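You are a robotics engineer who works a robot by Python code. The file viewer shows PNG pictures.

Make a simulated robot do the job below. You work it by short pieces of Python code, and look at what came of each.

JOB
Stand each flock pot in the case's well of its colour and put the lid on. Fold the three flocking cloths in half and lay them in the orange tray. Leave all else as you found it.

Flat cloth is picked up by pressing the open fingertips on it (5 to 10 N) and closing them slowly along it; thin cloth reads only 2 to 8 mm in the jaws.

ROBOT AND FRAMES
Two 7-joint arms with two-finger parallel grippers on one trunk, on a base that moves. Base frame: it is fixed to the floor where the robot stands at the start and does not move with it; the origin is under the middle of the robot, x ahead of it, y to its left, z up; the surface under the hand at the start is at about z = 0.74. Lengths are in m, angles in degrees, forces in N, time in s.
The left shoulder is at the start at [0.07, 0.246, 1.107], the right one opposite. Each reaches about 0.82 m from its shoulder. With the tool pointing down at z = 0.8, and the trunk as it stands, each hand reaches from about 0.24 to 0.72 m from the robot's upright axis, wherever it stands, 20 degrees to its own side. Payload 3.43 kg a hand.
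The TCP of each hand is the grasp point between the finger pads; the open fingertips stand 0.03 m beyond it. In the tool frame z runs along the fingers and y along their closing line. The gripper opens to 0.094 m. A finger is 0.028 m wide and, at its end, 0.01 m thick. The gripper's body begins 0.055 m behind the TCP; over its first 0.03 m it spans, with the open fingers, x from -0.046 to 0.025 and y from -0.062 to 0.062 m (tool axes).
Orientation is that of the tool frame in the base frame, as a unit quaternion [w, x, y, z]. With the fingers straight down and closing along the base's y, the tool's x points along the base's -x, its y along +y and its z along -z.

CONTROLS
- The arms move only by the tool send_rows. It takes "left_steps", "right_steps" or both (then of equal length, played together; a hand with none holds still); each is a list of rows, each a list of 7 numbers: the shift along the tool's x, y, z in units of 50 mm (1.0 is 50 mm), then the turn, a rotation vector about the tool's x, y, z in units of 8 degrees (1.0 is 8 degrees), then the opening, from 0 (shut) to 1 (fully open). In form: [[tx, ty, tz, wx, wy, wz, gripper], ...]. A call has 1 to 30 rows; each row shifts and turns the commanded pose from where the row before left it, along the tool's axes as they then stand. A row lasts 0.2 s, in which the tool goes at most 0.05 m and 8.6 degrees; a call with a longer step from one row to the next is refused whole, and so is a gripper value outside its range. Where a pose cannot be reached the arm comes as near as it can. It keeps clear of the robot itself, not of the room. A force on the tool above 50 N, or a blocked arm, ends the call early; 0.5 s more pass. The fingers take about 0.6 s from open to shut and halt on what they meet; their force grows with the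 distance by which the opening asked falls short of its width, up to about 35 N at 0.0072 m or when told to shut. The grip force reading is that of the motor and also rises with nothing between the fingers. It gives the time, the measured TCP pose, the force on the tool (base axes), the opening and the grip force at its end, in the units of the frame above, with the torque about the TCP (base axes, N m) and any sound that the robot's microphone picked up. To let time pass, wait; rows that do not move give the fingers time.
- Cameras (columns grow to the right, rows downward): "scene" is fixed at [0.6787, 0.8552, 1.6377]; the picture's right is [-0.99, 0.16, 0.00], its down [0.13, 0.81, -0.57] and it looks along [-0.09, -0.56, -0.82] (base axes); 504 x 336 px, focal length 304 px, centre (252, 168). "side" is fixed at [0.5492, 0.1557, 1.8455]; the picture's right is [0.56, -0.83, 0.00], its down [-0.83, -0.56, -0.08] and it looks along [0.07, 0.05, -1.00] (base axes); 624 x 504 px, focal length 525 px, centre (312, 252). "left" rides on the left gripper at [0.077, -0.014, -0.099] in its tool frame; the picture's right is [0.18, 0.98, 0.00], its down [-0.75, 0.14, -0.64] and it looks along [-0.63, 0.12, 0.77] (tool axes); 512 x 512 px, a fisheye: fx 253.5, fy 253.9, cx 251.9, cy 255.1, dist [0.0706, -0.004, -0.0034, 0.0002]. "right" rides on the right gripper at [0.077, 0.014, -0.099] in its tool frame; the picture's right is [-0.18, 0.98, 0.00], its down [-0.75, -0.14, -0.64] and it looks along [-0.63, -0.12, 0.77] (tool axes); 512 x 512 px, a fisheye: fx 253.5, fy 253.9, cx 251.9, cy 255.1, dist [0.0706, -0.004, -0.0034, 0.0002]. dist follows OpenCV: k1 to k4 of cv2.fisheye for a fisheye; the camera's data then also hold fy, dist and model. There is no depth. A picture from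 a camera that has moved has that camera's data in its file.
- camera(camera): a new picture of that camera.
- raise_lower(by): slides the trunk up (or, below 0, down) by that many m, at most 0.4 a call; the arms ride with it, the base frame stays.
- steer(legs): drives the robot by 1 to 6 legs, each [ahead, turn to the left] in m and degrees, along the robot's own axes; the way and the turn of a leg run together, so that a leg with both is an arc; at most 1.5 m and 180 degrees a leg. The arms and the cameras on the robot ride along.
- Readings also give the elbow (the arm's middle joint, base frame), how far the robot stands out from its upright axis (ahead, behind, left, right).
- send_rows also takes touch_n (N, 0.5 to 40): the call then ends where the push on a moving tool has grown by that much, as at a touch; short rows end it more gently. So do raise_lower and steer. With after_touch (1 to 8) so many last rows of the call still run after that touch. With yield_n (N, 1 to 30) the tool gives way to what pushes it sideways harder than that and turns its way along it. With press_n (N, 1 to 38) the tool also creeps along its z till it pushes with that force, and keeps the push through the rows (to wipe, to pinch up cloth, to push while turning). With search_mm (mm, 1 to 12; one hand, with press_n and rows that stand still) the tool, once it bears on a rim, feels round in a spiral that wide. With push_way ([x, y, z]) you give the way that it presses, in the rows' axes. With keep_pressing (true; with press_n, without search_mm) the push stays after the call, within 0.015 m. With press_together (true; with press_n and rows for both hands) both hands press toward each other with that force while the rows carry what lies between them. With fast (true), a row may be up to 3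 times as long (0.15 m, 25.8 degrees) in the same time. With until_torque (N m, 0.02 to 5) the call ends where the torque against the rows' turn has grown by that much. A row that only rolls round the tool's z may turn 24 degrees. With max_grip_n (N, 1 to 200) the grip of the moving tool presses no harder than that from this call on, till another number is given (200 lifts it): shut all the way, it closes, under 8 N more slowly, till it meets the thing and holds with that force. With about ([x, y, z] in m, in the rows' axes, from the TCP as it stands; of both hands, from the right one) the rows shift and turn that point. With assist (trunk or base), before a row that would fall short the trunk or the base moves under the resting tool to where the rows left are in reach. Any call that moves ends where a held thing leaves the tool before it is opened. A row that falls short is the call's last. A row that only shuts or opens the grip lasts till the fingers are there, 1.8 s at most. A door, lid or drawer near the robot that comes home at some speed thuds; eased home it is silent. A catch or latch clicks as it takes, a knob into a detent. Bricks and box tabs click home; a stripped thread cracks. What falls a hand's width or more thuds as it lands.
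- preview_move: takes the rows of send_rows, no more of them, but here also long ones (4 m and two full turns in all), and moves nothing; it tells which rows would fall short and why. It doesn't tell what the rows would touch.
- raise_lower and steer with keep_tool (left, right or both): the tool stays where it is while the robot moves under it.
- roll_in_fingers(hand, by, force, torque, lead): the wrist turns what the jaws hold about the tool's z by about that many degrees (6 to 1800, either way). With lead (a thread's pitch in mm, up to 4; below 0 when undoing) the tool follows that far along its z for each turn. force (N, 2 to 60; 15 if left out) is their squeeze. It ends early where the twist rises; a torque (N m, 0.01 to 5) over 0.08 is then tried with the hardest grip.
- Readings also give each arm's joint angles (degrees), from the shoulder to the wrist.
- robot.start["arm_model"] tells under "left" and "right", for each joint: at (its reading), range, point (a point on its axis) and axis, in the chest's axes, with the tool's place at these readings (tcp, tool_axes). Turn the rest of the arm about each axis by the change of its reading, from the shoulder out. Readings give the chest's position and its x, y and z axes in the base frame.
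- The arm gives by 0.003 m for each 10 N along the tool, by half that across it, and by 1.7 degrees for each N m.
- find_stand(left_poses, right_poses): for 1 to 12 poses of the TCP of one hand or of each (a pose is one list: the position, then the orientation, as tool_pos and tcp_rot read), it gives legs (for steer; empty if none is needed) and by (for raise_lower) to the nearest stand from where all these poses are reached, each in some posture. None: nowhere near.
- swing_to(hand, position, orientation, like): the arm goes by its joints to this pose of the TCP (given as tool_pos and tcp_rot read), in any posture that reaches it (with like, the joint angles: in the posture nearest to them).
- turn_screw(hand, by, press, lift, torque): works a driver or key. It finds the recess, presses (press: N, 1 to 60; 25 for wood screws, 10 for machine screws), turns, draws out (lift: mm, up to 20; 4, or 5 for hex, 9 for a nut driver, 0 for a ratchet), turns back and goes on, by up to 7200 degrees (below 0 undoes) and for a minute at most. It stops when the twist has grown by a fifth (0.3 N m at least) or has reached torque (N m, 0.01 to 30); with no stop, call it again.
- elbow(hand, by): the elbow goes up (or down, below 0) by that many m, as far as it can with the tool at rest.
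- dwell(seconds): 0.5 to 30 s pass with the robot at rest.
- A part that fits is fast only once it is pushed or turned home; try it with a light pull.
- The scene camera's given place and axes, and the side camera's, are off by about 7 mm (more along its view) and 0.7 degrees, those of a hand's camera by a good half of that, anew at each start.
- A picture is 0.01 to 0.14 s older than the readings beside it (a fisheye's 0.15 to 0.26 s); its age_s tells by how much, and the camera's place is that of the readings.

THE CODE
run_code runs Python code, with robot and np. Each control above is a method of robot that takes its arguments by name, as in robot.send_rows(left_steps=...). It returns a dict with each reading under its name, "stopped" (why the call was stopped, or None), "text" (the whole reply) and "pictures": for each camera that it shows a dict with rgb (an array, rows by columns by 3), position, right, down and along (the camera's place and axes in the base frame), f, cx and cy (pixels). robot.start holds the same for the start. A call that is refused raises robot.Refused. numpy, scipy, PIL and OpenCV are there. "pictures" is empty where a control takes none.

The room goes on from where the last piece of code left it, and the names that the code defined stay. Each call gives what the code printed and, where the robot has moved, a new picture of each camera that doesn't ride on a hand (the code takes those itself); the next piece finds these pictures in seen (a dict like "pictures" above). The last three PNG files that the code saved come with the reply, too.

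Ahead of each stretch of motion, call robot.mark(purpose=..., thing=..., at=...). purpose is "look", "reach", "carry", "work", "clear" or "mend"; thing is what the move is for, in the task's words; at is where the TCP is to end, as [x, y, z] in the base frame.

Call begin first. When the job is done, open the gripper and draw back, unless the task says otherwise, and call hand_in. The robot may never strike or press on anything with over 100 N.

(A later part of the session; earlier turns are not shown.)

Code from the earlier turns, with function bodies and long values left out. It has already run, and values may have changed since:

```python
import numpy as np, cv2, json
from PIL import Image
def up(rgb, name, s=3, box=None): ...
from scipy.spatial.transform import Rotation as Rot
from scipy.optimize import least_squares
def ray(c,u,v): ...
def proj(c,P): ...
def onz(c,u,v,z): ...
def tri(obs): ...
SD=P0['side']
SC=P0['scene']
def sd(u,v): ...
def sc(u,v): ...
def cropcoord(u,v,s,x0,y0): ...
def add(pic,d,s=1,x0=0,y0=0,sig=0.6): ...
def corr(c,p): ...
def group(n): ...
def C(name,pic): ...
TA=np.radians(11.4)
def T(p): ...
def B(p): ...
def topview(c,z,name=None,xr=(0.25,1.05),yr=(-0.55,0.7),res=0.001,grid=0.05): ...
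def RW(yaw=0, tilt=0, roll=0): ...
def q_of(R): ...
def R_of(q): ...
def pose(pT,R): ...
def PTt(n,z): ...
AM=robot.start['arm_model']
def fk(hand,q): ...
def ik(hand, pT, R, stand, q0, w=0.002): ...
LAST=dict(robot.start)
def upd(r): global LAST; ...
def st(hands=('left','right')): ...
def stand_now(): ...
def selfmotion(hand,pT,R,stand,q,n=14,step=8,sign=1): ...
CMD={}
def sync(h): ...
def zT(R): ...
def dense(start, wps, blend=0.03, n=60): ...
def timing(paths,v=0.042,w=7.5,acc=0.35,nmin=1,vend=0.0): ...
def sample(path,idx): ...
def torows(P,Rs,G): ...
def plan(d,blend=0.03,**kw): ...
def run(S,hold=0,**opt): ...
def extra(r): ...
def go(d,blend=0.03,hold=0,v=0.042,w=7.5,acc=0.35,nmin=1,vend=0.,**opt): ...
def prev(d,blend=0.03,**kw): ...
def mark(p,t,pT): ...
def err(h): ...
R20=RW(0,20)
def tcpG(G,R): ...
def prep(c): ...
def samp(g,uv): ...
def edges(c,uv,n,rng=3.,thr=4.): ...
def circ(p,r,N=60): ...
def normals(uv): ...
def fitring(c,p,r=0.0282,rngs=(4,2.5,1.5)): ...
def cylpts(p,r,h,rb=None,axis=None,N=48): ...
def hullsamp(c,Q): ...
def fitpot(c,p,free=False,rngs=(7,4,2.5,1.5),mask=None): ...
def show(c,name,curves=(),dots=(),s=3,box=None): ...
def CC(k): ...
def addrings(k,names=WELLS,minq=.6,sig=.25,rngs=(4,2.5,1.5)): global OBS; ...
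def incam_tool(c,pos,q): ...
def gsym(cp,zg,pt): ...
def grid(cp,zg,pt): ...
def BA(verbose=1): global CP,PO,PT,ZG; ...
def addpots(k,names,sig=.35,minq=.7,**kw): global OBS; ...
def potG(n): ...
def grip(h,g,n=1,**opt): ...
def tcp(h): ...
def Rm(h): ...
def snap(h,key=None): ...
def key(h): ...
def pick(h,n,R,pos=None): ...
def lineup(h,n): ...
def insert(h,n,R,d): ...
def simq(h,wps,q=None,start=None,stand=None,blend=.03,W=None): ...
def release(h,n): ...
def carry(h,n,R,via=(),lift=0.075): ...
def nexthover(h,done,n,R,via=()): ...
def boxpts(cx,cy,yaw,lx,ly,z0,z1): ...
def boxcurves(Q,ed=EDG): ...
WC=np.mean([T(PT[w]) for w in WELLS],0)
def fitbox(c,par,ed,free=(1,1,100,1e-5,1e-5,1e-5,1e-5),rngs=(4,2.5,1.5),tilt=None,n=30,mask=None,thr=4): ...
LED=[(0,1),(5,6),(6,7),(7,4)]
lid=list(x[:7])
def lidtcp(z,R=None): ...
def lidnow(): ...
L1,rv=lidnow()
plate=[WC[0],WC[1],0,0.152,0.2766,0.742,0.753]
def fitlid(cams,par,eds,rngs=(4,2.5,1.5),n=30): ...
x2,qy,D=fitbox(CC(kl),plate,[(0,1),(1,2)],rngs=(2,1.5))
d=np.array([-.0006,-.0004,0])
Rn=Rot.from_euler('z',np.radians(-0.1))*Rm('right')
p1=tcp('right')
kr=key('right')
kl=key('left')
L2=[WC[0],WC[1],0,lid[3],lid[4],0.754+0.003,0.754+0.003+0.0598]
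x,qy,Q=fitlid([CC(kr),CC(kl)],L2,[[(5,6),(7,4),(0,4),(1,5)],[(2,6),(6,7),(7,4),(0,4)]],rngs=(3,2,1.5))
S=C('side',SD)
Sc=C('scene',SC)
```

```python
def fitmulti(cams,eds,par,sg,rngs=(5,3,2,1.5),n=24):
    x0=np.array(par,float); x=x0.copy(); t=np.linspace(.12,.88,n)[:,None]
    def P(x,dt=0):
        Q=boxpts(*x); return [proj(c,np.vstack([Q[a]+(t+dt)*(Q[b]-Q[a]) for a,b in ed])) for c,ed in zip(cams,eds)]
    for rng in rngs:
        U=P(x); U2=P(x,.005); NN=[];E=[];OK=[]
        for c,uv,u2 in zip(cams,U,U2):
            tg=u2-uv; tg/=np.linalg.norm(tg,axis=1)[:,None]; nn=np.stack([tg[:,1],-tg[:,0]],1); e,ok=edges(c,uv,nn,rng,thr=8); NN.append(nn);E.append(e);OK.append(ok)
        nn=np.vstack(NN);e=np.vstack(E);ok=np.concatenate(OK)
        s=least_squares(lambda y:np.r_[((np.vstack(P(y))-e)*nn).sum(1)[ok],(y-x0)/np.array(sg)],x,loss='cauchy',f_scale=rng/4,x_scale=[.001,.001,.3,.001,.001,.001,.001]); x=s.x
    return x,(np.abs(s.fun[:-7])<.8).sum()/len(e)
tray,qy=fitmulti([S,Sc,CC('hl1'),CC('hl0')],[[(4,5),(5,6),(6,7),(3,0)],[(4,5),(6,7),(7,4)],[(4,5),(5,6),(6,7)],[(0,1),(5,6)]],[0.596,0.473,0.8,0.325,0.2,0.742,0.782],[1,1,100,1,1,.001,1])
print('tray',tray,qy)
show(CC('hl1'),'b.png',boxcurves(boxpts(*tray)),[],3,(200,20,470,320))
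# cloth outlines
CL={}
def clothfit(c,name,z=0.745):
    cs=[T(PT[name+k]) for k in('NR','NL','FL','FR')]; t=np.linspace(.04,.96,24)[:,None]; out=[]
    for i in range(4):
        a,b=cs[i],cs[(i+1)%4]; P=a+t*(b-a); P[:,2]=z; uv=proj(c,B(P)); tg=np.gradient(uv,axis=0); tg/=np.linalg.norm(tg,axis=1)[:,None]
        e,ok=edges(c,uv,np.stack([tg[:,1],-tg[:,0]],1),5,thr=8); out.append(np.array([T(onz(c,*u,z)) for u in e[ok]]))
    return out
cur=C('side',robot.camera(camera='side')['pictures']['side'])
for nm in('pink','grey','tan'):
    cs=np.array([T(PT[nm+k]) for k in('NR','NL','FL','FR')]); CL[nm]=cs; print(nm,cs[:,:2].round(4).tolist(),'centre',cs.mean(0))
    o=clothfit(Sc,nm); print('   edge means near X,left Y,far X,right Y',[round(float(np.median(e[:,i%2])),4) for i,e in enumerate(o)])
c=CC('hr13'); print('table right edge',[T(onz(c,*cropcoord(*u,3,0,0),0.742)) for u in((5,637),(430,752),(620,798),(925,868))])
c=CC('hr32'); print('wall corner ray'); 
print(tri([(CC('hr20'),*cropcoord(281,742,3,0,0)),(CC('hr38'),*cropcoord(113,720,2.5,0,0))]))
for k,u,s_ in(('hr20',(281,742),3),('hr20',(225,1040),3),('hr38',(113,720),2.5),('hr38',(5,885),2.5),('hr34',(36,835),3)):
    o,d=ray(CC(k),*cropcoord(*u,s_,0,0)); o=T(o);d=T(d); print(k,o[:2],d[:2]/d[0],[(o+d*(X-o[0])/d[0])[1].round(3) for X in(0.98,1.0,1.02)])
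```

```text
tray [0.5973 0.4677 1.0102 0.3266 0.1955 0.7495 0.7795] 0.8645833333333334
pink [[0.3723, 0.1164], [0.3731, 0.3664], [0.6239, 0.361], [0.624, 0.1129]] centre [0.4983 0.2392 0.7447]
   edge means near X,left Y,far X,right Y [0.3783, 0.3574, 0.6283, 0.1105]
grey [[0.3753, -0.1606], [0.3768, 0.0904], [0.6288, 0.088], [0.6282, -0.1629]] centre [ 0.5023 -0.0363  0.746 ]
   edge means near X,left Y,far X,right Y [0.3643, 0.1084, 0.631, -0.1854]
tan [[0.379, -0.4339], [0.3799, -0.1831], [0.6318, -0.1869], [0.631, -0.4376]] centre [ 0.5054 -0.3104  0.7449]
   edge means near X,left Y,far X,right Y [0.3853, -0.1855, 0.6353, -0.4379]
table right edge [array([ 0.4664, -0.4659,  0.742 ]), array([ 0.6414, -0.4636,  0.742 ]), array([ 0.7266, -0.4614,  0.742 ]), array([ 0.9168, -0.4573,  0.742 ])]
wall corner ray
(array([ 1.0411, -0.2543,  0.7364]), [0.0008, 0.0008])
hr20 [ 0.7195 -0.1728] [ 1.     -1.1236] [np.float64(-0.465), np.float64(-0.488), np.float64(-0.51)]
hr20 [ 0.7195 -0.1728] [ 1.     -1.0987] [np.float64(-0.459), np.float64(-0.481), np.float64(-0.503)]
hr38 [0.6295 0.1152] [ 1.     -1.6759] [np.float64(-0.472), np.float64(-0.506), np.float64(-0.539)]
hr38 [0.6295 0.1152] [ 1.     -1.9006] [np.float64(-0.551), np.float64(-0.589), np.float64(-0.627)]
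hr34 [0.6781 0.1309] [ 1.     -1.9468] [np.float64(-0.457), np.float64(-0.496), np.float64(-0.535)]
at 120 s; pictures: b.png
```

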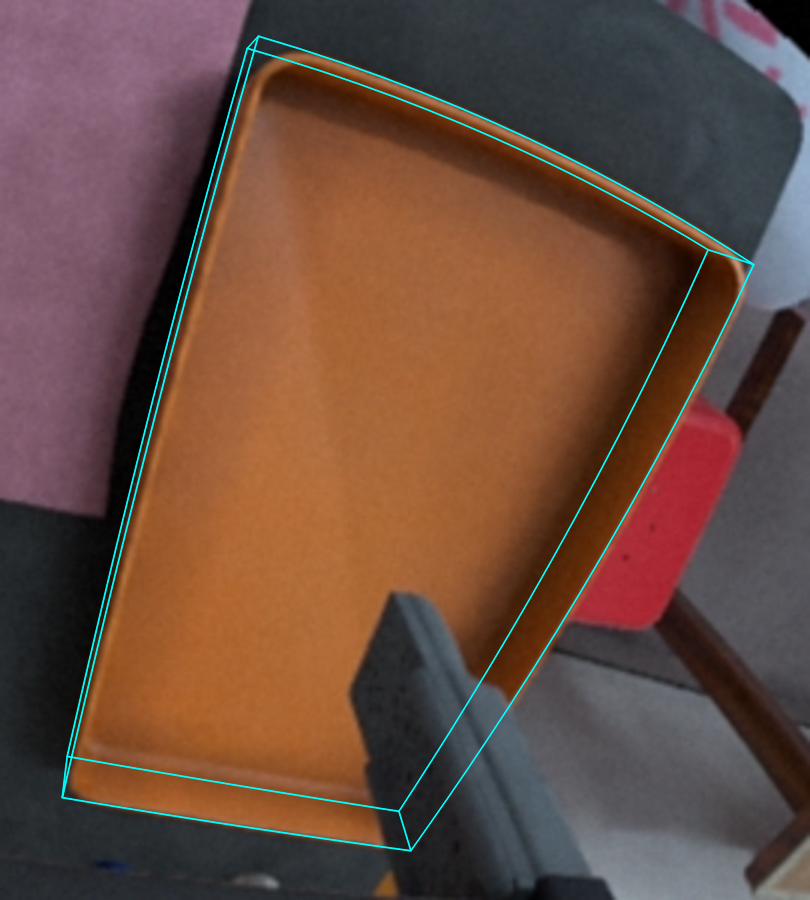

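```python
def segd(a,b,c,d):
    t=np.linspace(0,1,15)[:,None]; A=a+t*(b-a); Cc=c+t*(d-c); return np.linalg.norm(A[:,None]-Cc[None],axis=-1).min()
def body(h,q,stand):
    Rs=Rot.from_euler('z',np.radians(stand[2])).as_matrix(); o=np.array([stand[0],stand[1],stand[3]])
    p,R,J=fk(h,q); p=Rs@p+o; R=Rs@R; J=J@Rs.T+o
    cam=p+R@[.08,0,-.1]
    return {'up':(J[1],J[3],.06),'fore':(J[3],J[5],.05),'wr':(J[5],p+R@[-.01,0,-.08],.055),'bar':(p+R@[-.01,-.04,-.07],p+R@[-.01,.04,-.07],.035),'cam':(cam,cam,.025),'fing':(p+R@[0,0,-.05],p+R@[0,0,.02],.025)},p,R,J
def clear(ql,qr,stand):
    a=body('left',ql,stand)[0]; b=body('right',qr,stand)[0]
    m=min((segd(x[0],x[1],y[0],y[1])-x[2]-y[2],i,j) for i,x in a.items() for j,y in b.items())
    wall=min(min(x[0][1],x[1][1])-x[2] for x in list(a.values())+list(b.values()))
    return m,wall
def margin(h,q):
    lo,hi=np.array(AM[h]['range']).T; m=np.minimum(q-lo,hi-q); return round(float(m.min())),int(m.argmin())+1
def pair(c,ang,z,half=0.097,tilt=0):
    # c: middle of the two hands; ang: direction right hand -> left hand (table frame); cameras outward; tilt leans the wrists across the fold line
    u=np.array([np.cos(np.radians(ang)),np.sin(np.radians(ang)),0]); Rt=Rot.from_rotvec(B(u)*np.radians(tilt))
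    out={}
    for h,s,yw in(('left',1,ang-180),('right',-1,ang)):
        R=Rt*RW(yw); tip=np.array([c[0],c[1],z])+s*half*u
        out[h]=(tip-0.03*zT(R),R)
    return out    # z is the fingertips' height
def simdual(Q,stand,seq,label=''):
    # seq: list of (c,ang,z,tilt)
    Q={h:np.array(q,float) for h,q in Q.items()}; worst=(9,);wl=9;em=0;mg={'left':(99,0),'right':(99,0)}
    for a,b in zip(seq[:-1],seq[1:]):
        a=np.r_[a[0],a[1:]]; b=np.r_[b[0],b[1:]]
        n=int(max(2,np.linalg.norm((b-a)[[0,1,3]])/.025,abs(b[2]-a[2])/5))
        for t in np.linspace(0,1,n+1):
            v=a+t*(b-a); P=pair(v[:2],v[2],v[3],tilt=v[4])
            for h in Q:
                Q[h],e,_=ik(h,*P[h],stand,Q[h]); em=max(em,e); mg[h]=min(mg[h],margin(h,Q[h]))
            m,w=clear(Q['left'],Q['right'],stand); worst=min(worst,m); wl=min(wl,w)
    print(label,'err',round(em,3),'gap',round(worst[0],3),worst[1:],'wallY',round(wl,3),mg,'\n    L',Q['left'].round(0),'R',Q['right'].round(0))
    return Q
def ridepair(c,ang,s0,s1):
    d=Rot.from_euler('z',np.radians(s1[2]-s0[2])).apply([c[0]-s0[0],c[1]-s0[1],0])
    return (d[0]+s1[0],d[1]+s1[1]),ang+s1[2]-s0[2]
ZC=1.107
SP=(0.12,-0.003,40,ZC); PS=(0.235,0.108,48,ZC); SG=(0.08,0.039,0,ZC); STN=(0.141,0.004,-32,ZC)
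pk=(0.498,0.239); gy=(0.502,-0.036); tn=(0.505,-0.310)
P=pair(pk,180,0.80)
Q={'left':ik('left',*P['left'],SP,np.array([150,10,10,125,-70,-45,33.]))[0],'right':ik('right',*P['right'],SP,np.array([130,10,20,105,-60,-50,-50.]))[0]}
print(Q)
def place(Q,c,ang,s0):
    c2,a2=ridepair(c,ang,s0,PS); print('  rides to',np.round(c2,3),a2)
    return simdual(Q,PS,[(c2,a2,.93,0),((.597,.54),181,.92,0),((.597,.54),181,.86,0),((.597,.43),181,.755,-15),((.597,.42),181,.85,0)],'place')
Q=simdual(Q,SP,[(pk,180,.80,0),(pk,180,.745,0),(pk,180,.93,0)],'pink'); Q=place(Q,pk,180,SP)
c2,a2=ridepair((.597,.42),181,PS,SG); print(c2,a2)
Q=simdual(Q,SG,[(c2,a2,.85,0),(gy,90,.83,0),(gy,90,.745,0),(gy,90,.93,0)],'grey'); Q=place(Q,gy,90,SG)
c2,a2=ridepair((.597,.42),181,PS,STN); print(c2,a2)
Q=simdual(Q,STN,[(c2,a2,.85,0),(tn,0,.83,0),(tn,0,.745,0),(tn,0,.93,0)],'tan'); Q=place(Q,tn,0,STN)
```

```text
{'left': array([130.5385,  -3.3865,  41.4128, 113.0103, -41.3703, -42.6694,  48.9957]), 'right': array([117.8672,  17.052 ,  38.1147,  92.6016, -41.3828, -59.5324, -73.088 ])}
pink err 0.0 gap 0.064 ('wr', 'wr') wallY -0.207 {'left': (14, 2), 'right': (38, 1)} 
    L [144.   8.  51. 115. -24. -63.  47.] R [132.  21.  43.  94. -28. -76. -72.]
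  rides to [0.576 0.4  ] 188
place err 0.0 gap 0.064 ('wr', 'wr') wallY -0.065 {'left': (7, 2), 'right': (22, 2)} 
    L [129.   6.  47. 109. -39. -57.  41.] R [124.  16.  36.  90. -31. -65. -72.]
(np.float64(0.5540864650508536), np.float64(-0.021249677638852972)) 133
grey err 0.0 gap 0.064 ('wr', 'wr') wallY -0.353 {'left': (29, 2), 'right': (13, 1)} 
    L [129.  17.  58. 107. -35. -77.   3.] R [157.  19.  23. 121. -20. -57. -35.]
  rides to [0.573 0.371] 138
place err 0.0 gap 0.064 ('wr', 'wr') wallY -0.065 {'left': (8, 2), 'right': (13, 1)} 
    L [129.   7.  48. 109. -40. -58.  42.] R [126.  13.  32.  90. -27. -62. -76.]
(np.float64(0.5111206592552376), np.float64(-0.298322175158337)) 101
tan err 0.0 gap 0.064 ('wr', 'wr') wallY -0.502 {'left': (23, 2), 'right': (4, 1)} 
    L [108.   4.  70.  65. -36. -98. -62.] R [166.  -2.  21. 124.   8. -49.   5.]
  rides to [0.607 0.412] 80
place err 0.0 gap 0.064 ('wr', 'wr') wallY -0.065 {'left': (8, 2), 'right': (4, 1)} 
    L [129.   7.  48. 109. -40. -58.  42.] R [128.  11.  30.  90. -23. -60. -79.]
at 120 s; pictures: none, as the robot has not moved
```

```python
def base_now():
    x,y,hd=LAST['robot x, y, heading']; p=T([x,y,0]); return np.array([p[0],p[1],hd-np.degrees(TA)])
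print(base_now())
mark('reach','pink flocking cloth',[0.595,0.239,0.86])
r=upd(robot.steer(legs=[[-0.112,35.5]])); extra(r); sync('left'); sync('right'); st(); print(base_now(),stand_now())
s=stand_now(); P=pair(pk,180,0.83)
qr=ik('right',*P['right'],s,np.array([122,18,40,93,-37,-65,-73.]))[0]; print(qr)
q0=np.array(LAST['right_joint angles'])
for t in np.linspace(0,1,9):
    q=q0+t*(qr-q0); b,p,R,J=body('right',q,s); print(p.round(3),R[:,2].round(2),'cam',b['cam'][0].round(2),round(clear(np.array(LAST['left_joint angles']),q,s)[0][0],3))
```

```text
[0.2245 0.0384 4.7   ]
t 122.8 stopped None base [0.1154, 0.0207, 51.1] chest [0.1154, 0.0205, 1.107]
left T [0.2682 0.5108 0.8996] z_ax [ 0.33  0.09 -0.94] y_ax [-0.263  0.965 -0.   ] F [-1.2 -0.2  0.6] M [-0.04 -0.13  0.01] w 0.0846 gf 0.0 
    q [162.4, 58.0, 2.8, 128.7, -70.8, -46.2, 33.4] elbow [-0.084  0.468  1.245]
right T [0.4897 0.3356 0.9425] z_ax [ 0.14   0.099 -0.985] y_ax [-0.576  0.817 -0.   ] F [ 0.4  0.5 -0.7] M [-0.04  0.08  0.02] w 0.0564 gf 0.0 
    q [126.0, 3.6, 53.4, 90.0, 101.2, 70.3, -125.9] elbow [0.514 0.013 1.264]
[ 0.1172 -0.0025 39.7   ] (np.float64(0.1171752690291188), np.float64(-0.0027140980000058598), np.float64(39.63593913486071), np.float64(1.1070000000000002))
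[120.9687  18.0309  39.4938  93.0534 -38.3447 -63.4414 -73.2524]
[0.489 0.336 0.942] [ 0.14  0.1  -0.99] cam [0.41 0.28 1.03] 0.159
[0.54  0.387 0.958] [ 0.31  0.4  -0.86] cam [0.46 0.3  1.  ] 0.18
[0.56  0.427 0.983] [ 0.32  0.66 -0.68] cam [0.5  0.31 0.99] 0.188
[0.55 0.45 1.  ] [ 0.18  0.82 -0.54] cam [0.53 0.32 0.99] 0.184
[0.526 0.448 0.996] [-0.04  0.86 -0.51] cam [0.55 0.32 0.98] 0.176
[0.505 0.42  0.97 ] [-0.24  0.77 -0.6 ] cam [0.57 0.31 0.97] 0.178
[0.504 0.37  0.927] [-0.32  0.56 -0.76] cam [0.6  0.29 0.96] 0.196
[0.535 0.306 0.885] [-0.24  0.28 -0.93] cam [0.63 0.26 0.95] 0.246
[0.595 0.239 0.86 ] [-0.  0. -1.] cam [0.68 0.24 0.96] 0.304
at 123 s; pictures: scene, side
```

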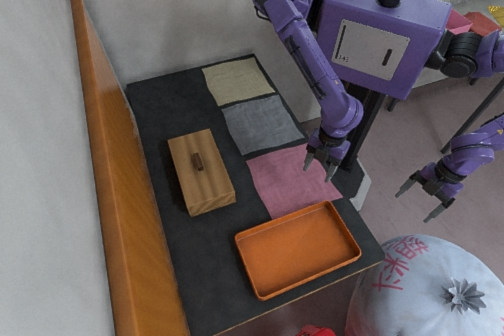

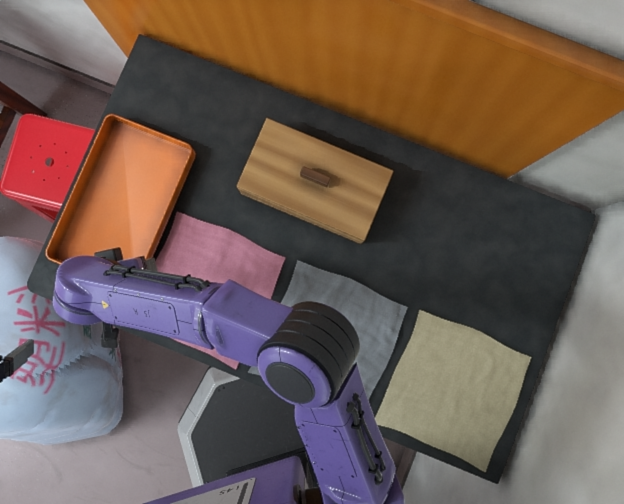

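```python
ANG=179.1; pk=(0.4985,0.239); W0=0.05/0.094
P=pair(pk,ANG,0.825)
mark('reach','pink flocking cloth',P['right'][0])
r=upd(robot.swing_to(hand='right',position=[float(a) for a in B(P['right'][0])],orientation=q_of(P['right'][1]),like=[float(a) for a in qr])); extra(r); sync('right')
P2=pair(pk,ANG,0.775)
simq('left',[([0.36,0.32,0.88],RW(0,6)),P2['left']])
mark('reach','pink flocking cloth',P2['left'][0])
go({'left':[([0.375,0.285,0.865],RW(0,5),0.6),(*P2['left'],W0)],'right':[(P['right'][0]*.5+P2['right'][0]*.5,P['right'][1],W0),(*P2['right'],W0)]},blend=0.05,hold=2); st()
def both(name='a.png',s=1.6,box=(0,0,512,380),curves=()):
    kl=key('left');snap('left',kl);kr=key('right');snap('right',kr)
    Image.fromarray(np.hstack([show(CC(k),None,curves,[],s,box) for k in(kl,kr)])).save(name); print(kl,kr); return kl,kr
def line(a,b): 
    l=B(np.array(a)+np.linspace(0,1,20)[:,None]*(np.array(b)-np.array(a))); return np.vstack([l,l[::-1]])
cs=CL['pink']; both(curves=[line((cs[0]+cs[1])/2,(cs[2]+cs[3])/2)]+[line(cs[i],cs[(i+1)%4]) for i in range(4)])
```

```text
left q [122.   0.  43. 111. -53. -47.  56.] elbow [0.224 0.381 1.243] Y range 0.381 0.469 err 0.0
  > left joints allow a turn about the tool's z of: [250.0, -100.0]
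  > right joints allow a turn about the tool's z of: [200.0, -110.0]
t 129.0 stopped None base [0.1154, 0.0207, 51.1] chest [0.116, 0.0205, 1.108]
left T [0.4019 0.2396 0.8043] z_ax [ 0.  0. -1.] y_ax [0.017 1.    0.   ] F [-0.1  0.4  0.7] M [-0.07 -0.02  0.03] w 0.0497 gf 0.0 
    q [121.1, 1.0, 43.9, 111.0, -53.9, -47.7, 57.5] elbow [0.224 0.384 1.239]
right T [0.5946 0.2377 0.805 ] z_ax [ 0.006 -0.005 -1.   ] y_ax [-0.021 -1.     0.005] F [ 0.1 -0.4  0.7] M [0.06 0.04 0.02] w 0.0504 gf 0.1 
    q [115.5, 14.4, 35.8, 90.8, -42.0, -55.6, -73.5] elbow [ 0.569 -0.02   1.209]
hl40 hr41
at 129 s; pictures: scene, side, a.png
```

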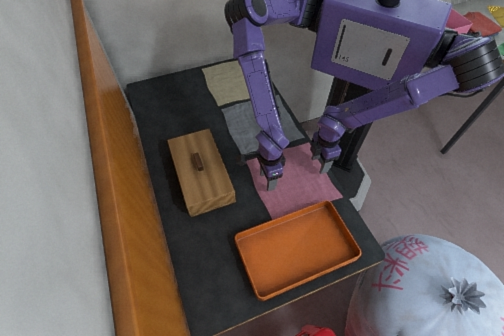

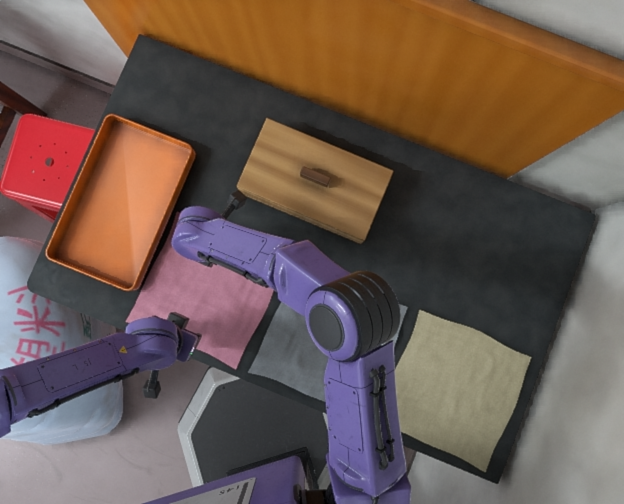

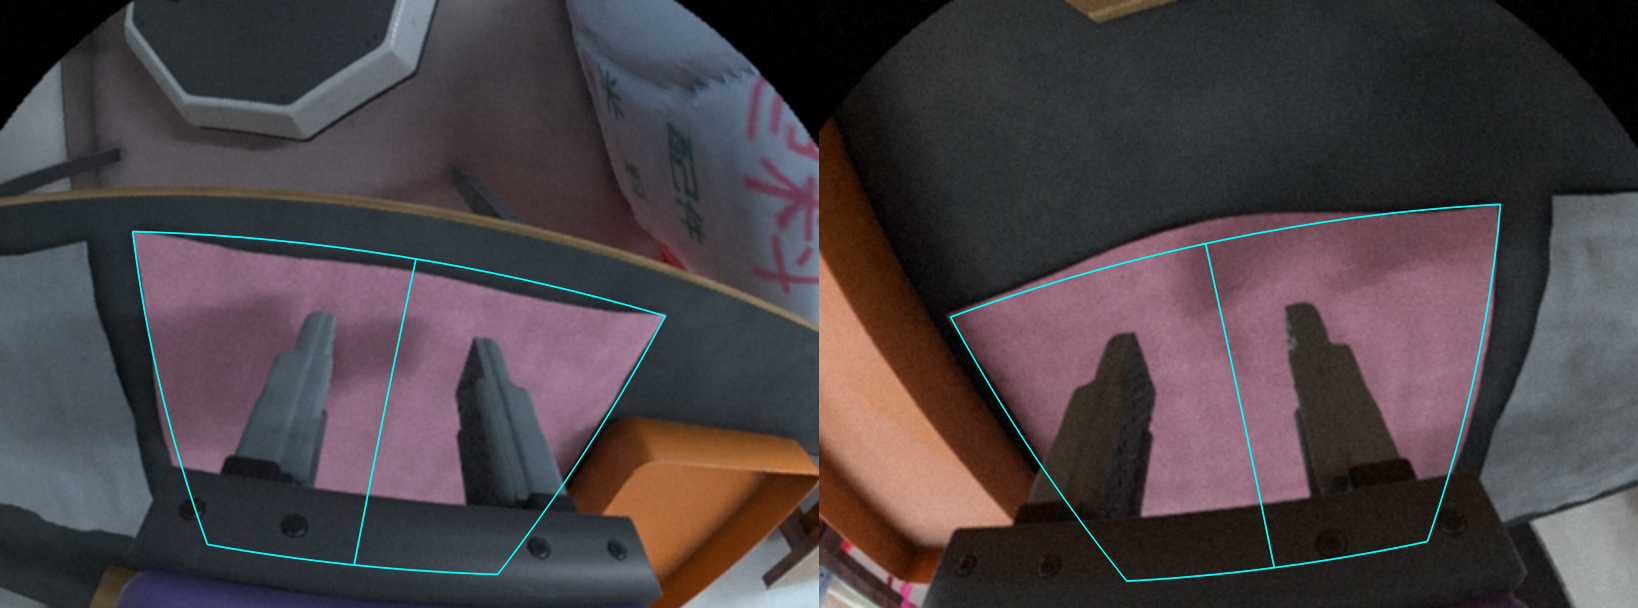

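```python
c=CC('hl40'); print('leg feet',[T(onz(c,*cropcoord(*u,1.6,0,0),0.0)) for u in((120,155),(458,172))],'sack',[T(onz(c,*cropcoord(*u,1.6,0,0),0.15)) for u in((570,20),(600,130),(640,225))])
pk=(0.504,0.2385)
def pinch(name,c,ang,w0=W0,n=9):
    sync('left');sync('right'); P=pair(c,ang,0.749)
    mark('reach',name+' flocking cloth',P['left'][0])
    go({h:[(*P[h],w0)] for h in P},v=0.02)
    mark('work',name+' flocking cloth',P['left'][0]-[0,0,0.005])
    rows=[[0,0,0,0,0,0,w0]]*5+[[0,0,0,0,0,0,float(g)] for g in np.linspace(w0,0,n+1)[1:]]+[[0,0,0,0,0,0,0.]]
    return rows
rows=pinch('pink',pk,ANG)
r=upd(robot.send_rows(left_steps=rows[:5],right_steps=rows[:5],press_n=7,max_grip_n=200)); extra(r); st()
```

```text
leg feet [array([ 0.432 , -0.4021,  0.    ]), array([0.4123, 0.3629, 0.    ])] sack [array([0.0878, 0.4667, 0.15  ]), array([0.2562, 0.5719, 0.15  ]), array([0.4008, 0.72  , 0.15  ])]
  > left joints allow a turn about the tool's z of: [250.0, -100.0]
  > right joints allow a turn about the tool's z of: [210.0, -110.0]
  > left joints allow a turn about the tool's z of: [240.0, -90.0]
  > right joints allow a turn about the tool's z of: [210.0, -110.0]
t 131.8 stopped None base [0.1154, 0.0207, 51.1] chest [0.1157, 0.02, 1.1081]
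left T [0.4072 0.2407 0.7715] z_ax [-0.002  0.    -1.   ] y_ax [0.017 1.    0.   ] F [-0.9  0.5  9.1] M [0.01 0.13 0.01] w 0.0497 gf 0.0 
    q [116.8, -2.3, 41.0, 107.1, -56.7, -44.3, 57.2] elbow [0.24  0.378 1.218]
right T [0.6006 0.2366 0.7714] z_ax [-0.002  0.    -1.   ] y_ax [-0.013 -1.    -0.   ] F [0.5 0.4 0.6] M [-0.04  0.07  0.02] w 0.0504 gf 0.0 
    q [110.5, 13.6, 34.8, 87.2, -43.9, -52.7, -76.0] elbow [ 0.574 -0.012  1.186]
at 132 s; pictures: scene, side
```

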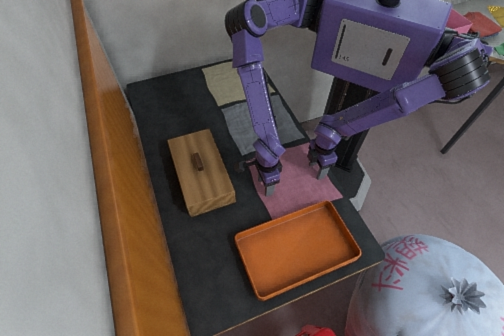

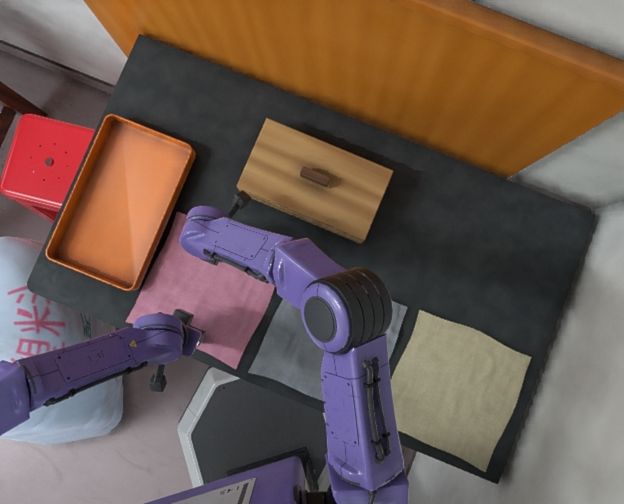

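```python
rr=rows[2:]
r=upd(robot.send_rows(left_steps=rr,right_steps=rr,press_n=7)); extra(r); st()
CMD['left'][2]=0;CMD['right'][2]=0
both(s=2.2,box=(70,60,440,360))
```

```text
> left joints allow a turn about the tool's z of: [240.0, -90.0]
  > right joints allow a turn about the tool's z of: [210.0, -110.0]
t 136.4 stopped None base [0.1154, 0.0207, 51.1] chest [0.1153, 0.0192, 1.108]
left T [0.4072 0.2401 0.7715] z_ax [ 0.     0.002 -1.   ] y_ax [0.015 1.    0.002] F [-0.  -0.1  7.3] M [-0.08  0.13  0.03] w 0.0023 gf 34.5 
    q [116.8, -2.5, 40.9, 107.0, -56.4, -44.1, 57.1] elbow [0.241 0.377 1.218]
right T [0.6005 0.2365 0.7711] z_ax [ 0.  0. -1.] y_ax [-0.009 -1.     0.   ] F [-0.  -2.5  6.5] M [-0.05  0.12  0.03] w 0.0023 gf 35.1 
    q [110.4, 13.4, 34.8, 86.9, -43.8, -52.8, -76.2] elbow [ 0.574 -0.011  1.185]
hl42 hr43
at 136 s; pictures: scene, side, a.png
```

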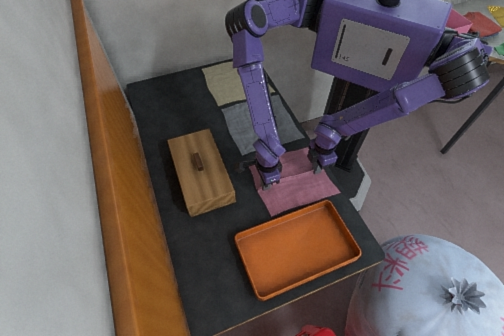

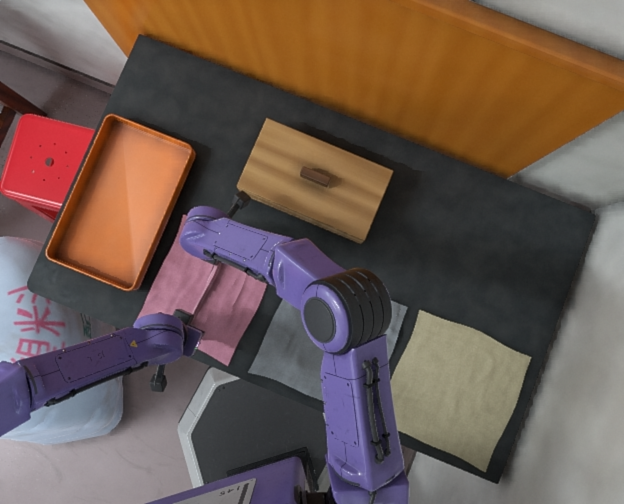

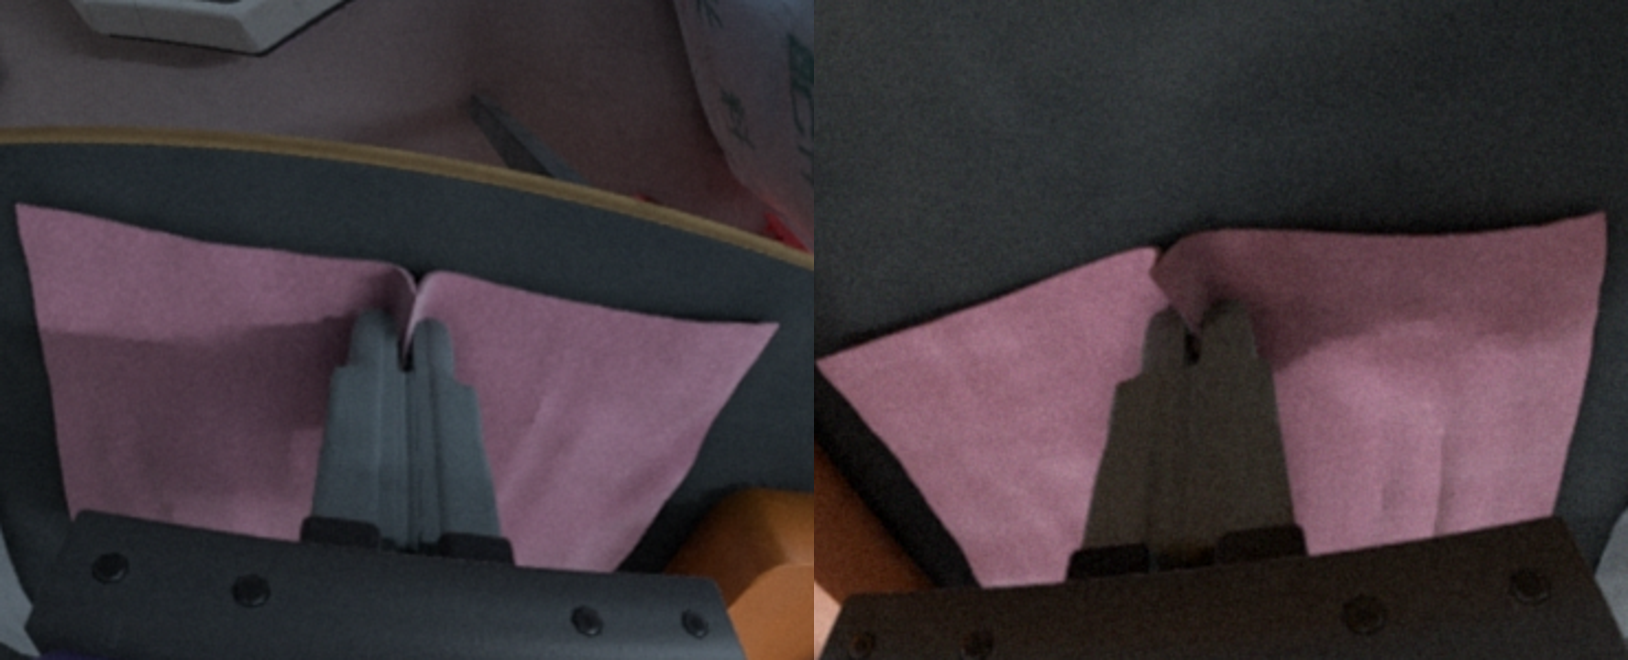

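```python
for k,us in(('hl42',[(16,204),(779,324)]),('hr43',[(817-814,360),(1604-814,212)])):
    print(k,[T(onz(CC(k),*cropcoord(*u,2.2,70,60),0.744)) for u in us])
def pairnow():
    a=tcp('left')+0.03*zT(Rm('left')); b=tcp('right')+0.03*zT(Rm('right')); d=a-b
    return (a+b)/2,np.degrees(np.arctan2(d[1],d[0]))%360,np.linalg.norm(d)/2
def gopair(seq,g=None,half=0.097,blend=0.03,**kw):
    W={'left':[],'right':[]}
    for s_ in seq:
        P=pair(s_[0],s_[1],s_[2],half=half,tilt=s_[3]); gg=s_[4] if len(s_)>4 else g
        for h in W: W[h].append((*P[h],gg))
    return go(W,blend=blend,**kw)
sync('left');sync('right'); c0,a0,h0=pairnow(); print(c0,a0,h0)
mark('work','pink flocking cloth (fold)',tcp('left')+[0,0,0.17])
gopair([(c0[:2],a0,0.915,0)],g=0,half=h0,v=0.022,acc=0.25,hold=3); st()
both(s=2.2,box=(70,30,440,360))
up(robot.camera(camera='scene')['pictures']['scene']['rgb'],'b.png',6,(210,90,380,240))
```

```text
hl42 [array([0.3722, 0.1341, 0.744 ]), array([0.3723, 0.3502, 0.744 ])]
hr43 [array([0.624 , 0.3504, 0.744 ]), array([0.6244, 0.1318, 0.744 ])]
[0.5038 0.2383 0.7413] 178.92159675073864 0.09666727354001137
  > left joints allow a turn about the tool's z of: [290.0, -150.0]
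  > right joints allow a turn about the tool's z of: [190.0, -150.0]
t 139.3 stopped None base [0.1154, 0.0207, 51.1] chest [0.1163, 0.0205, 1.1074]
left T [0.4078 0.2406 0.9419] z_ax [ 0.  0. -1.] y_ax [0.015 1.    0.   ] F [ 0.5  0.2 -1.2] M [-0.05 -0.02  0.01] w 0.0023 gf 35.1 
    q [136.0, 10.5, 54.0, 113.4, -32.6, -65.7, 52.8] elbow [0.16  0.39  1.303]
right T [0.6017 0.2368 0.9412] z_ax [-0.004  0.002 -1.   ] y_ax [-0.027 -1.    -0.002] F [ 0.1 -0.1 -0.6] M [0.   0.12 0.  ] w 0.0023 gf 35.1 
    q [130.8, 19.5, 40.1, 93.4, -27.8, -72.5, -73.4] elbow [ 0.553 -0.065  1.273]
hl44 hr45
at 140 s; pictures: scene, side, a.png, b.png
```

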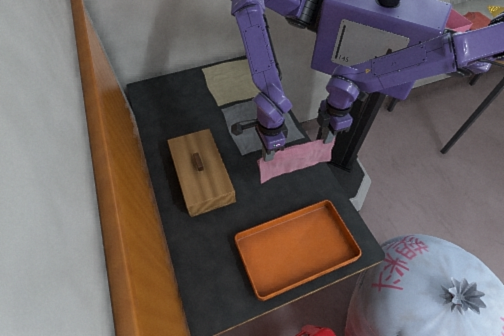

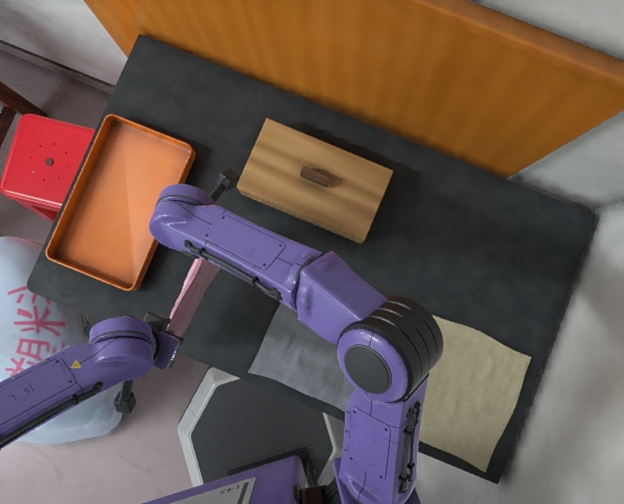

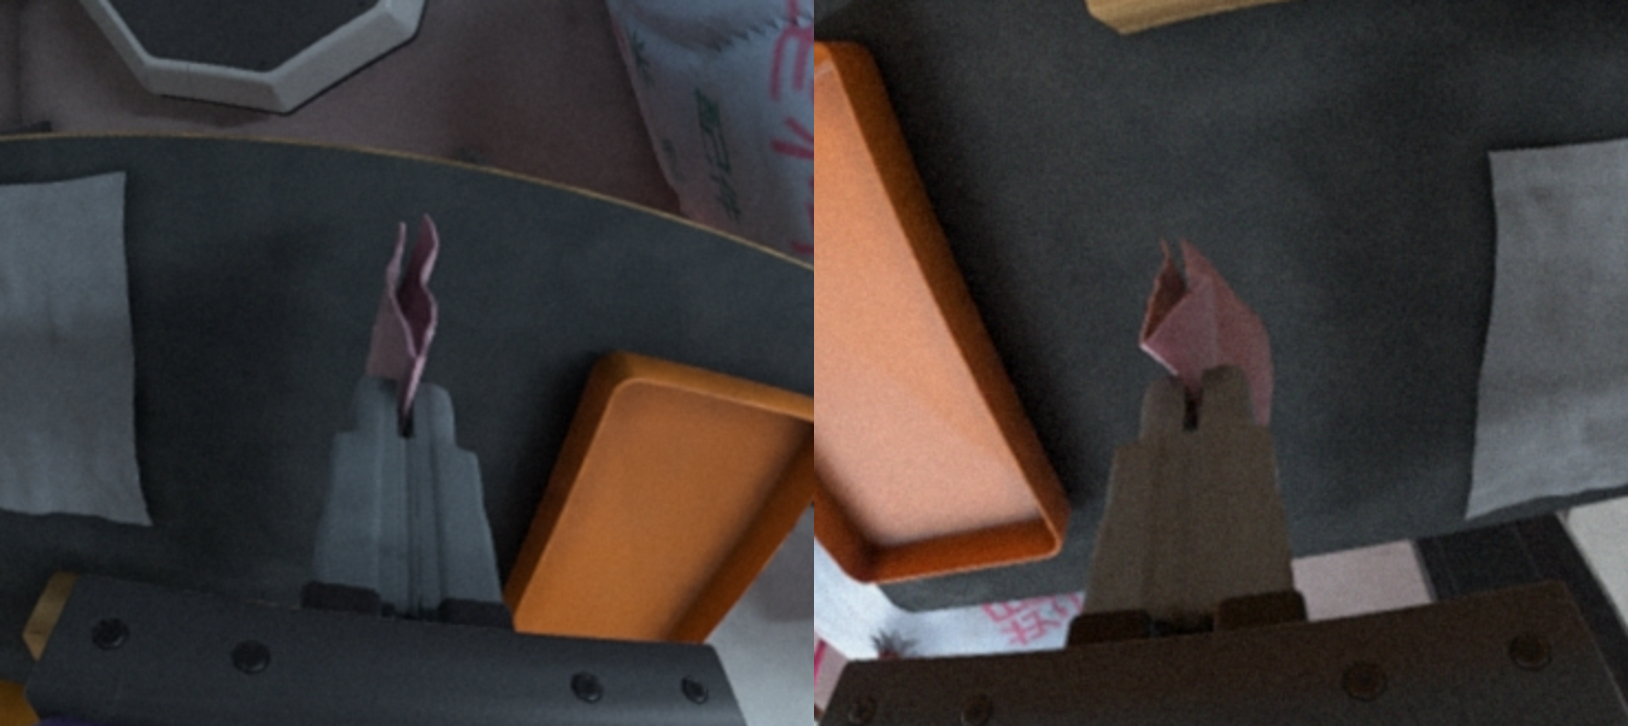

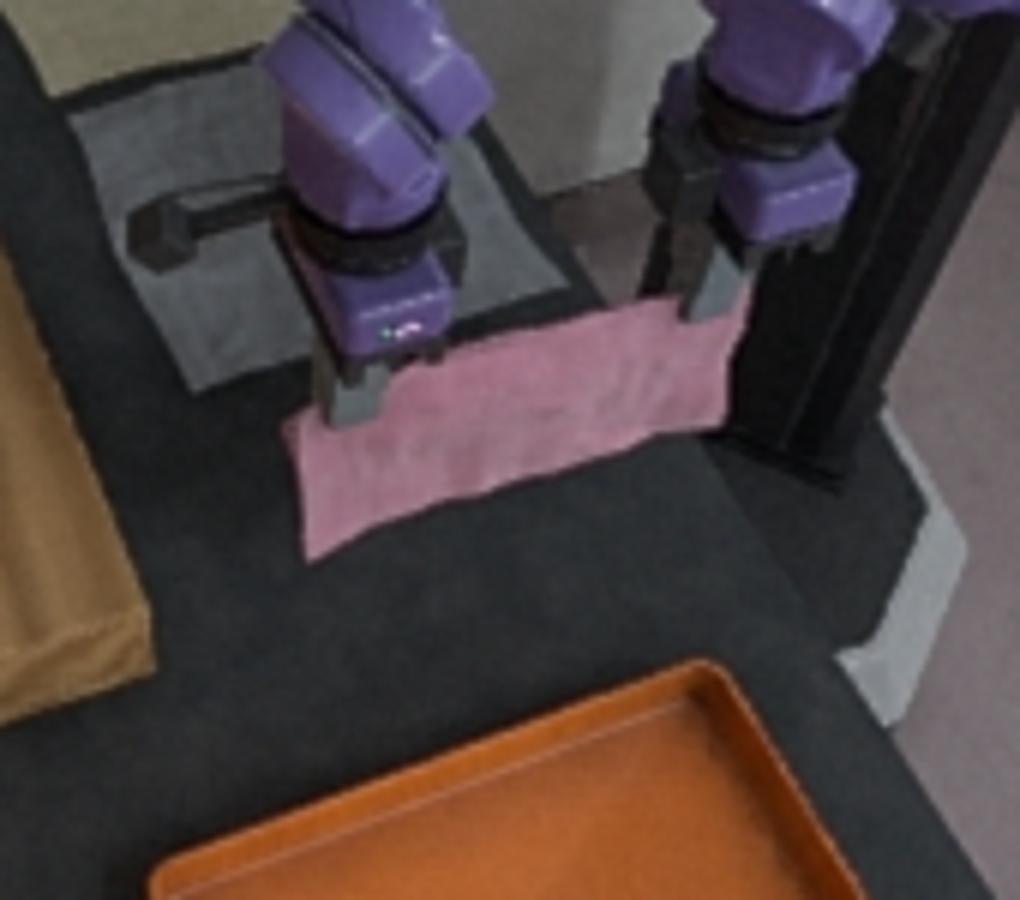

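```python
TX=0.594
mark('carry','pink flocking cloth',[TX-0.097,0.43,0.783])
r=upd(robot.steer(legs=[[0.14,16.3]])); extra(r); sync('left'); sync('right'); st(); print(base_now()); PS=stand_now()
c1,a1,h1=pairnow(); print(c1,a1,h1)
Qn={h:LAST[h+'_joint angles'] for h in('left','right')}
simdual(Qn,stand_now(),[(c1[:2],a1,c1[2],0),((TX,.538),181,.905,0),((TX,.542),181,.856,0),((TX,.434),181,.755,-15),((TX,.41),181,.85,-10)],'place')
if not r['stopped']:
    gopair([((TX,.54),181,.908,0),((TX,.542),181,.868,0)],g=0,half=h0,blend=0.012,v=0.025,acc=0.2,hold=4); st()
    both(s=2.2,box=(70,30,440,360))
```

```text
t 142.0 stopped None base [0.192, 0.1427, 66.8] chest [0.1884, 0.1399, 1.1074]
left T [0.424  0.4132 0.9423] z_ax [-0.     0.002 -1.   ] y_ax [-0.258  0.966  0.002] F [ 0.6  0.7 -0.7] M [-0.08 -0.06 -0.01] w 0.0023 gf 35.2 
    q [136.1, 10.5, 54.0, 113.5, -32.6, -65.7, 52.7] elbow [0.146 0.49  1.304]
right T [0.6117 0.4622 0.9418] z_ax [-0.004 -0.    -1.   ] y_ax [ 0.254 -0.967 -0.001] F [-0.7  0.4  0.8] M [-0.1   0.03 -0.04] w 0.0023 gf 34.5 
    q [130.9, 19.7, 40.1, 93.6, -27.8, -72.5, -73.8] elbow [0.648 0.16  1.273]
[ 0.2164  0.1019 55.4   ]
[0.5178 0.4377 0.9121] 194.61408984448755 0.09691777740763191
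place err 0.0 gap 0.064 ('wr', 'wr') wallY -0.042 {'left': (7, 2), 'right': (32, 2)} 
    L [125.  -7.  54.  98. -44. -67.  50.] R [134.  32.  25. 105. -43. -47. -75.]
  > left joints allow a turn about the tool's z of: [220.0, -170.0]
  > right joints allow a turn about the tool's z of: [270.0, -110.0]
t 146.8 stopped None base [0.192, 0.1427, 66.8] chest [0.1885, 0.1405, 1.1084]
left T [0.4979 0.5406 0.8976] z_ax [-0.002 -0.002 -1.   ] y_ax [-0.023  1.    -0.002] F [0.1 0.1 0.4] M [-0.02 -0.06  0.06] w 0.0023 gf 34.5 
    q [115.9, 7.5, 52.5, 81.9, -34.9, -75.7, 24.6] elbow [0.189 0.527 1.219]
right T [0.691  0.5436 0.8978] z_ax [ 0.006  0.003 -1.   ] y_ax [ 0.021 -1.    -0.003] F [-0.5  0.1  0.8] M [-0.04  0.02  0.04] w 0.0023 gf 35.2 
    q [112.5, 9.1, 38.0, 58.2, -19.9, -79.1, -75.1] elbow [0.634 0.23  1.197]
hl46 hr47
at 147 s; pictures: scene, side, a.png
```

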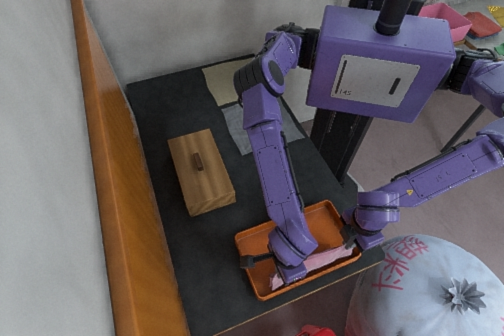

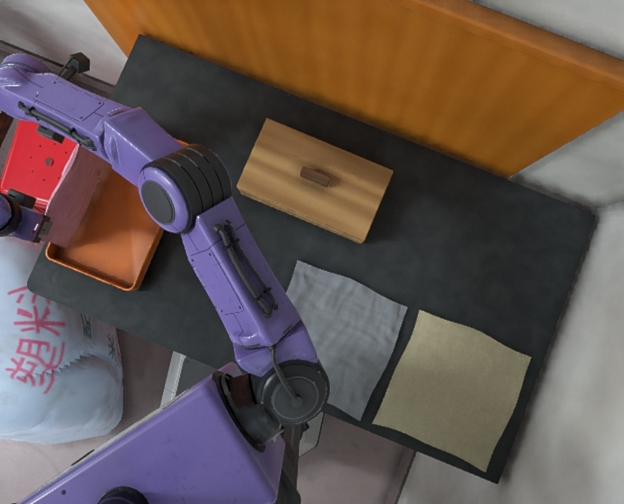

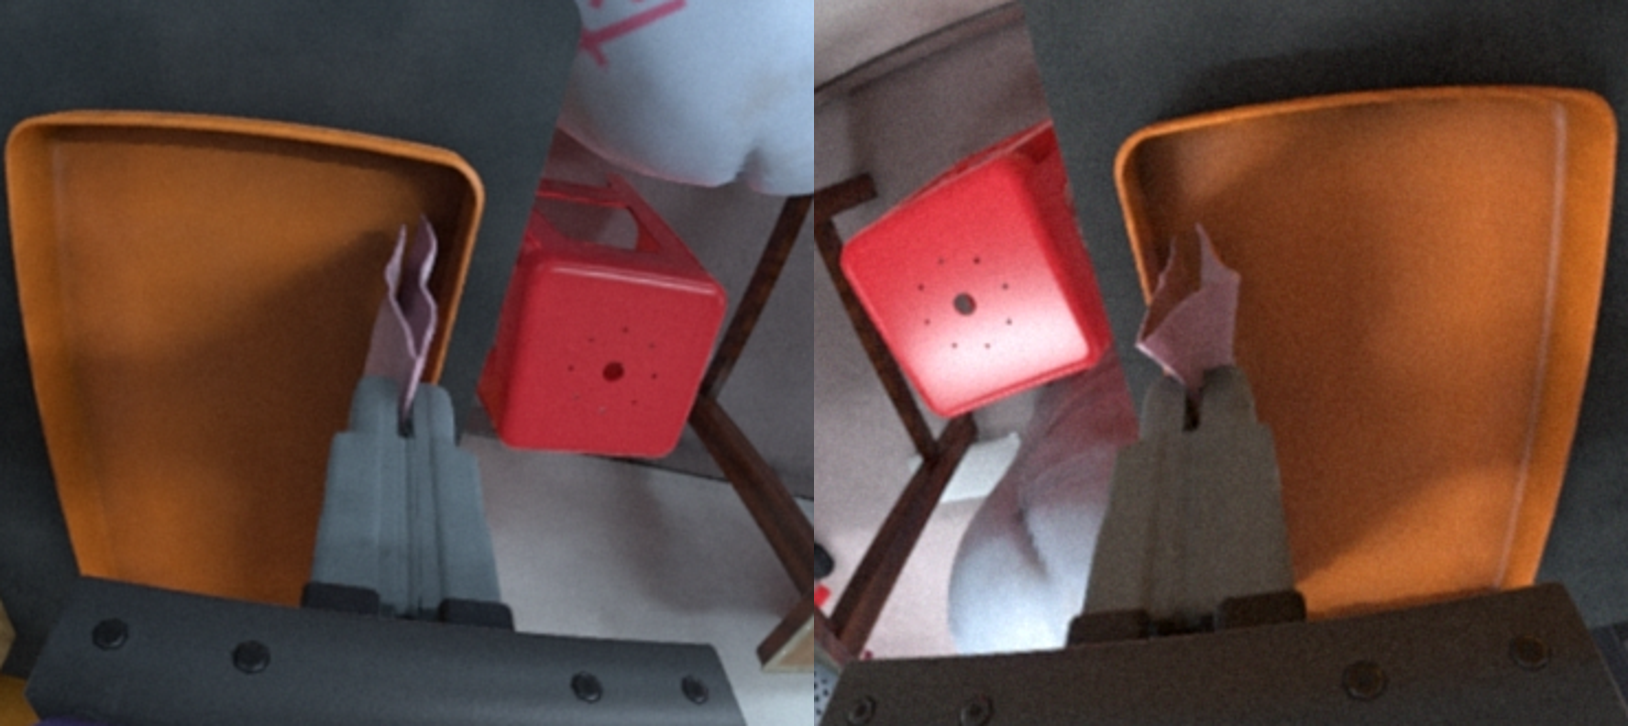

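```python
mark('carry','pink flocking cloth',[TX-0.097,0.418,0.782])
gopair([((TX,.538),181,.853,0),((TX,.441),181,.758,-13),((TX,.426),181,.753,-15)],g=0,half=h0,blend=0.008,v=0.014,acc=0.3,hold=2); st()
both(s=2.2,box=(40,30,470,360))
up(robot.camera(camera='scene')['pictures']['scene']['rgb'],'b.png',7,(220,170,380,310))
```

```text
> left joints allow a turn about the tool's z of: [240.0, -50.0]
  > right joints allow a turn about the tool's z of: [340.0, -110.0]
t 150.5 stopped None base [0.192, 0.1427, 66.8] chest [0.1884, 0.1402, 1.1074]
left T [0.4975 0.4168 0.7817] z_ax [-0.005  0.253 -0.967] y_ax [-0.017  0.967  0.253] F [-1.1  2.3 -0.1] M [-0.28 -0.2  -0.02] w 0.0023 gf 35.5 
    q [112.6, -13.8, 46.4, 92.2, -59.6, -61.7, 57.0] elbow [0.272 0.462 1.195]
right T [0.6907 0.4202 0.7819] z_ax [-0.005  0.259 -0.966] y_ax [ 0.021 -0.966 -0.259] F [-0.3  0.5  0.9] M [-0.11  0.02  0.03] w 0.0023 gf 34.5 
    q [120.4, 27.0, 22.2, 100.0, -55.6, -27.7, -74.8] elbow [0.691 0.148 1.217]
hl48 hr49
at 151 s; pictures: scene, side, a.png, b.png
```

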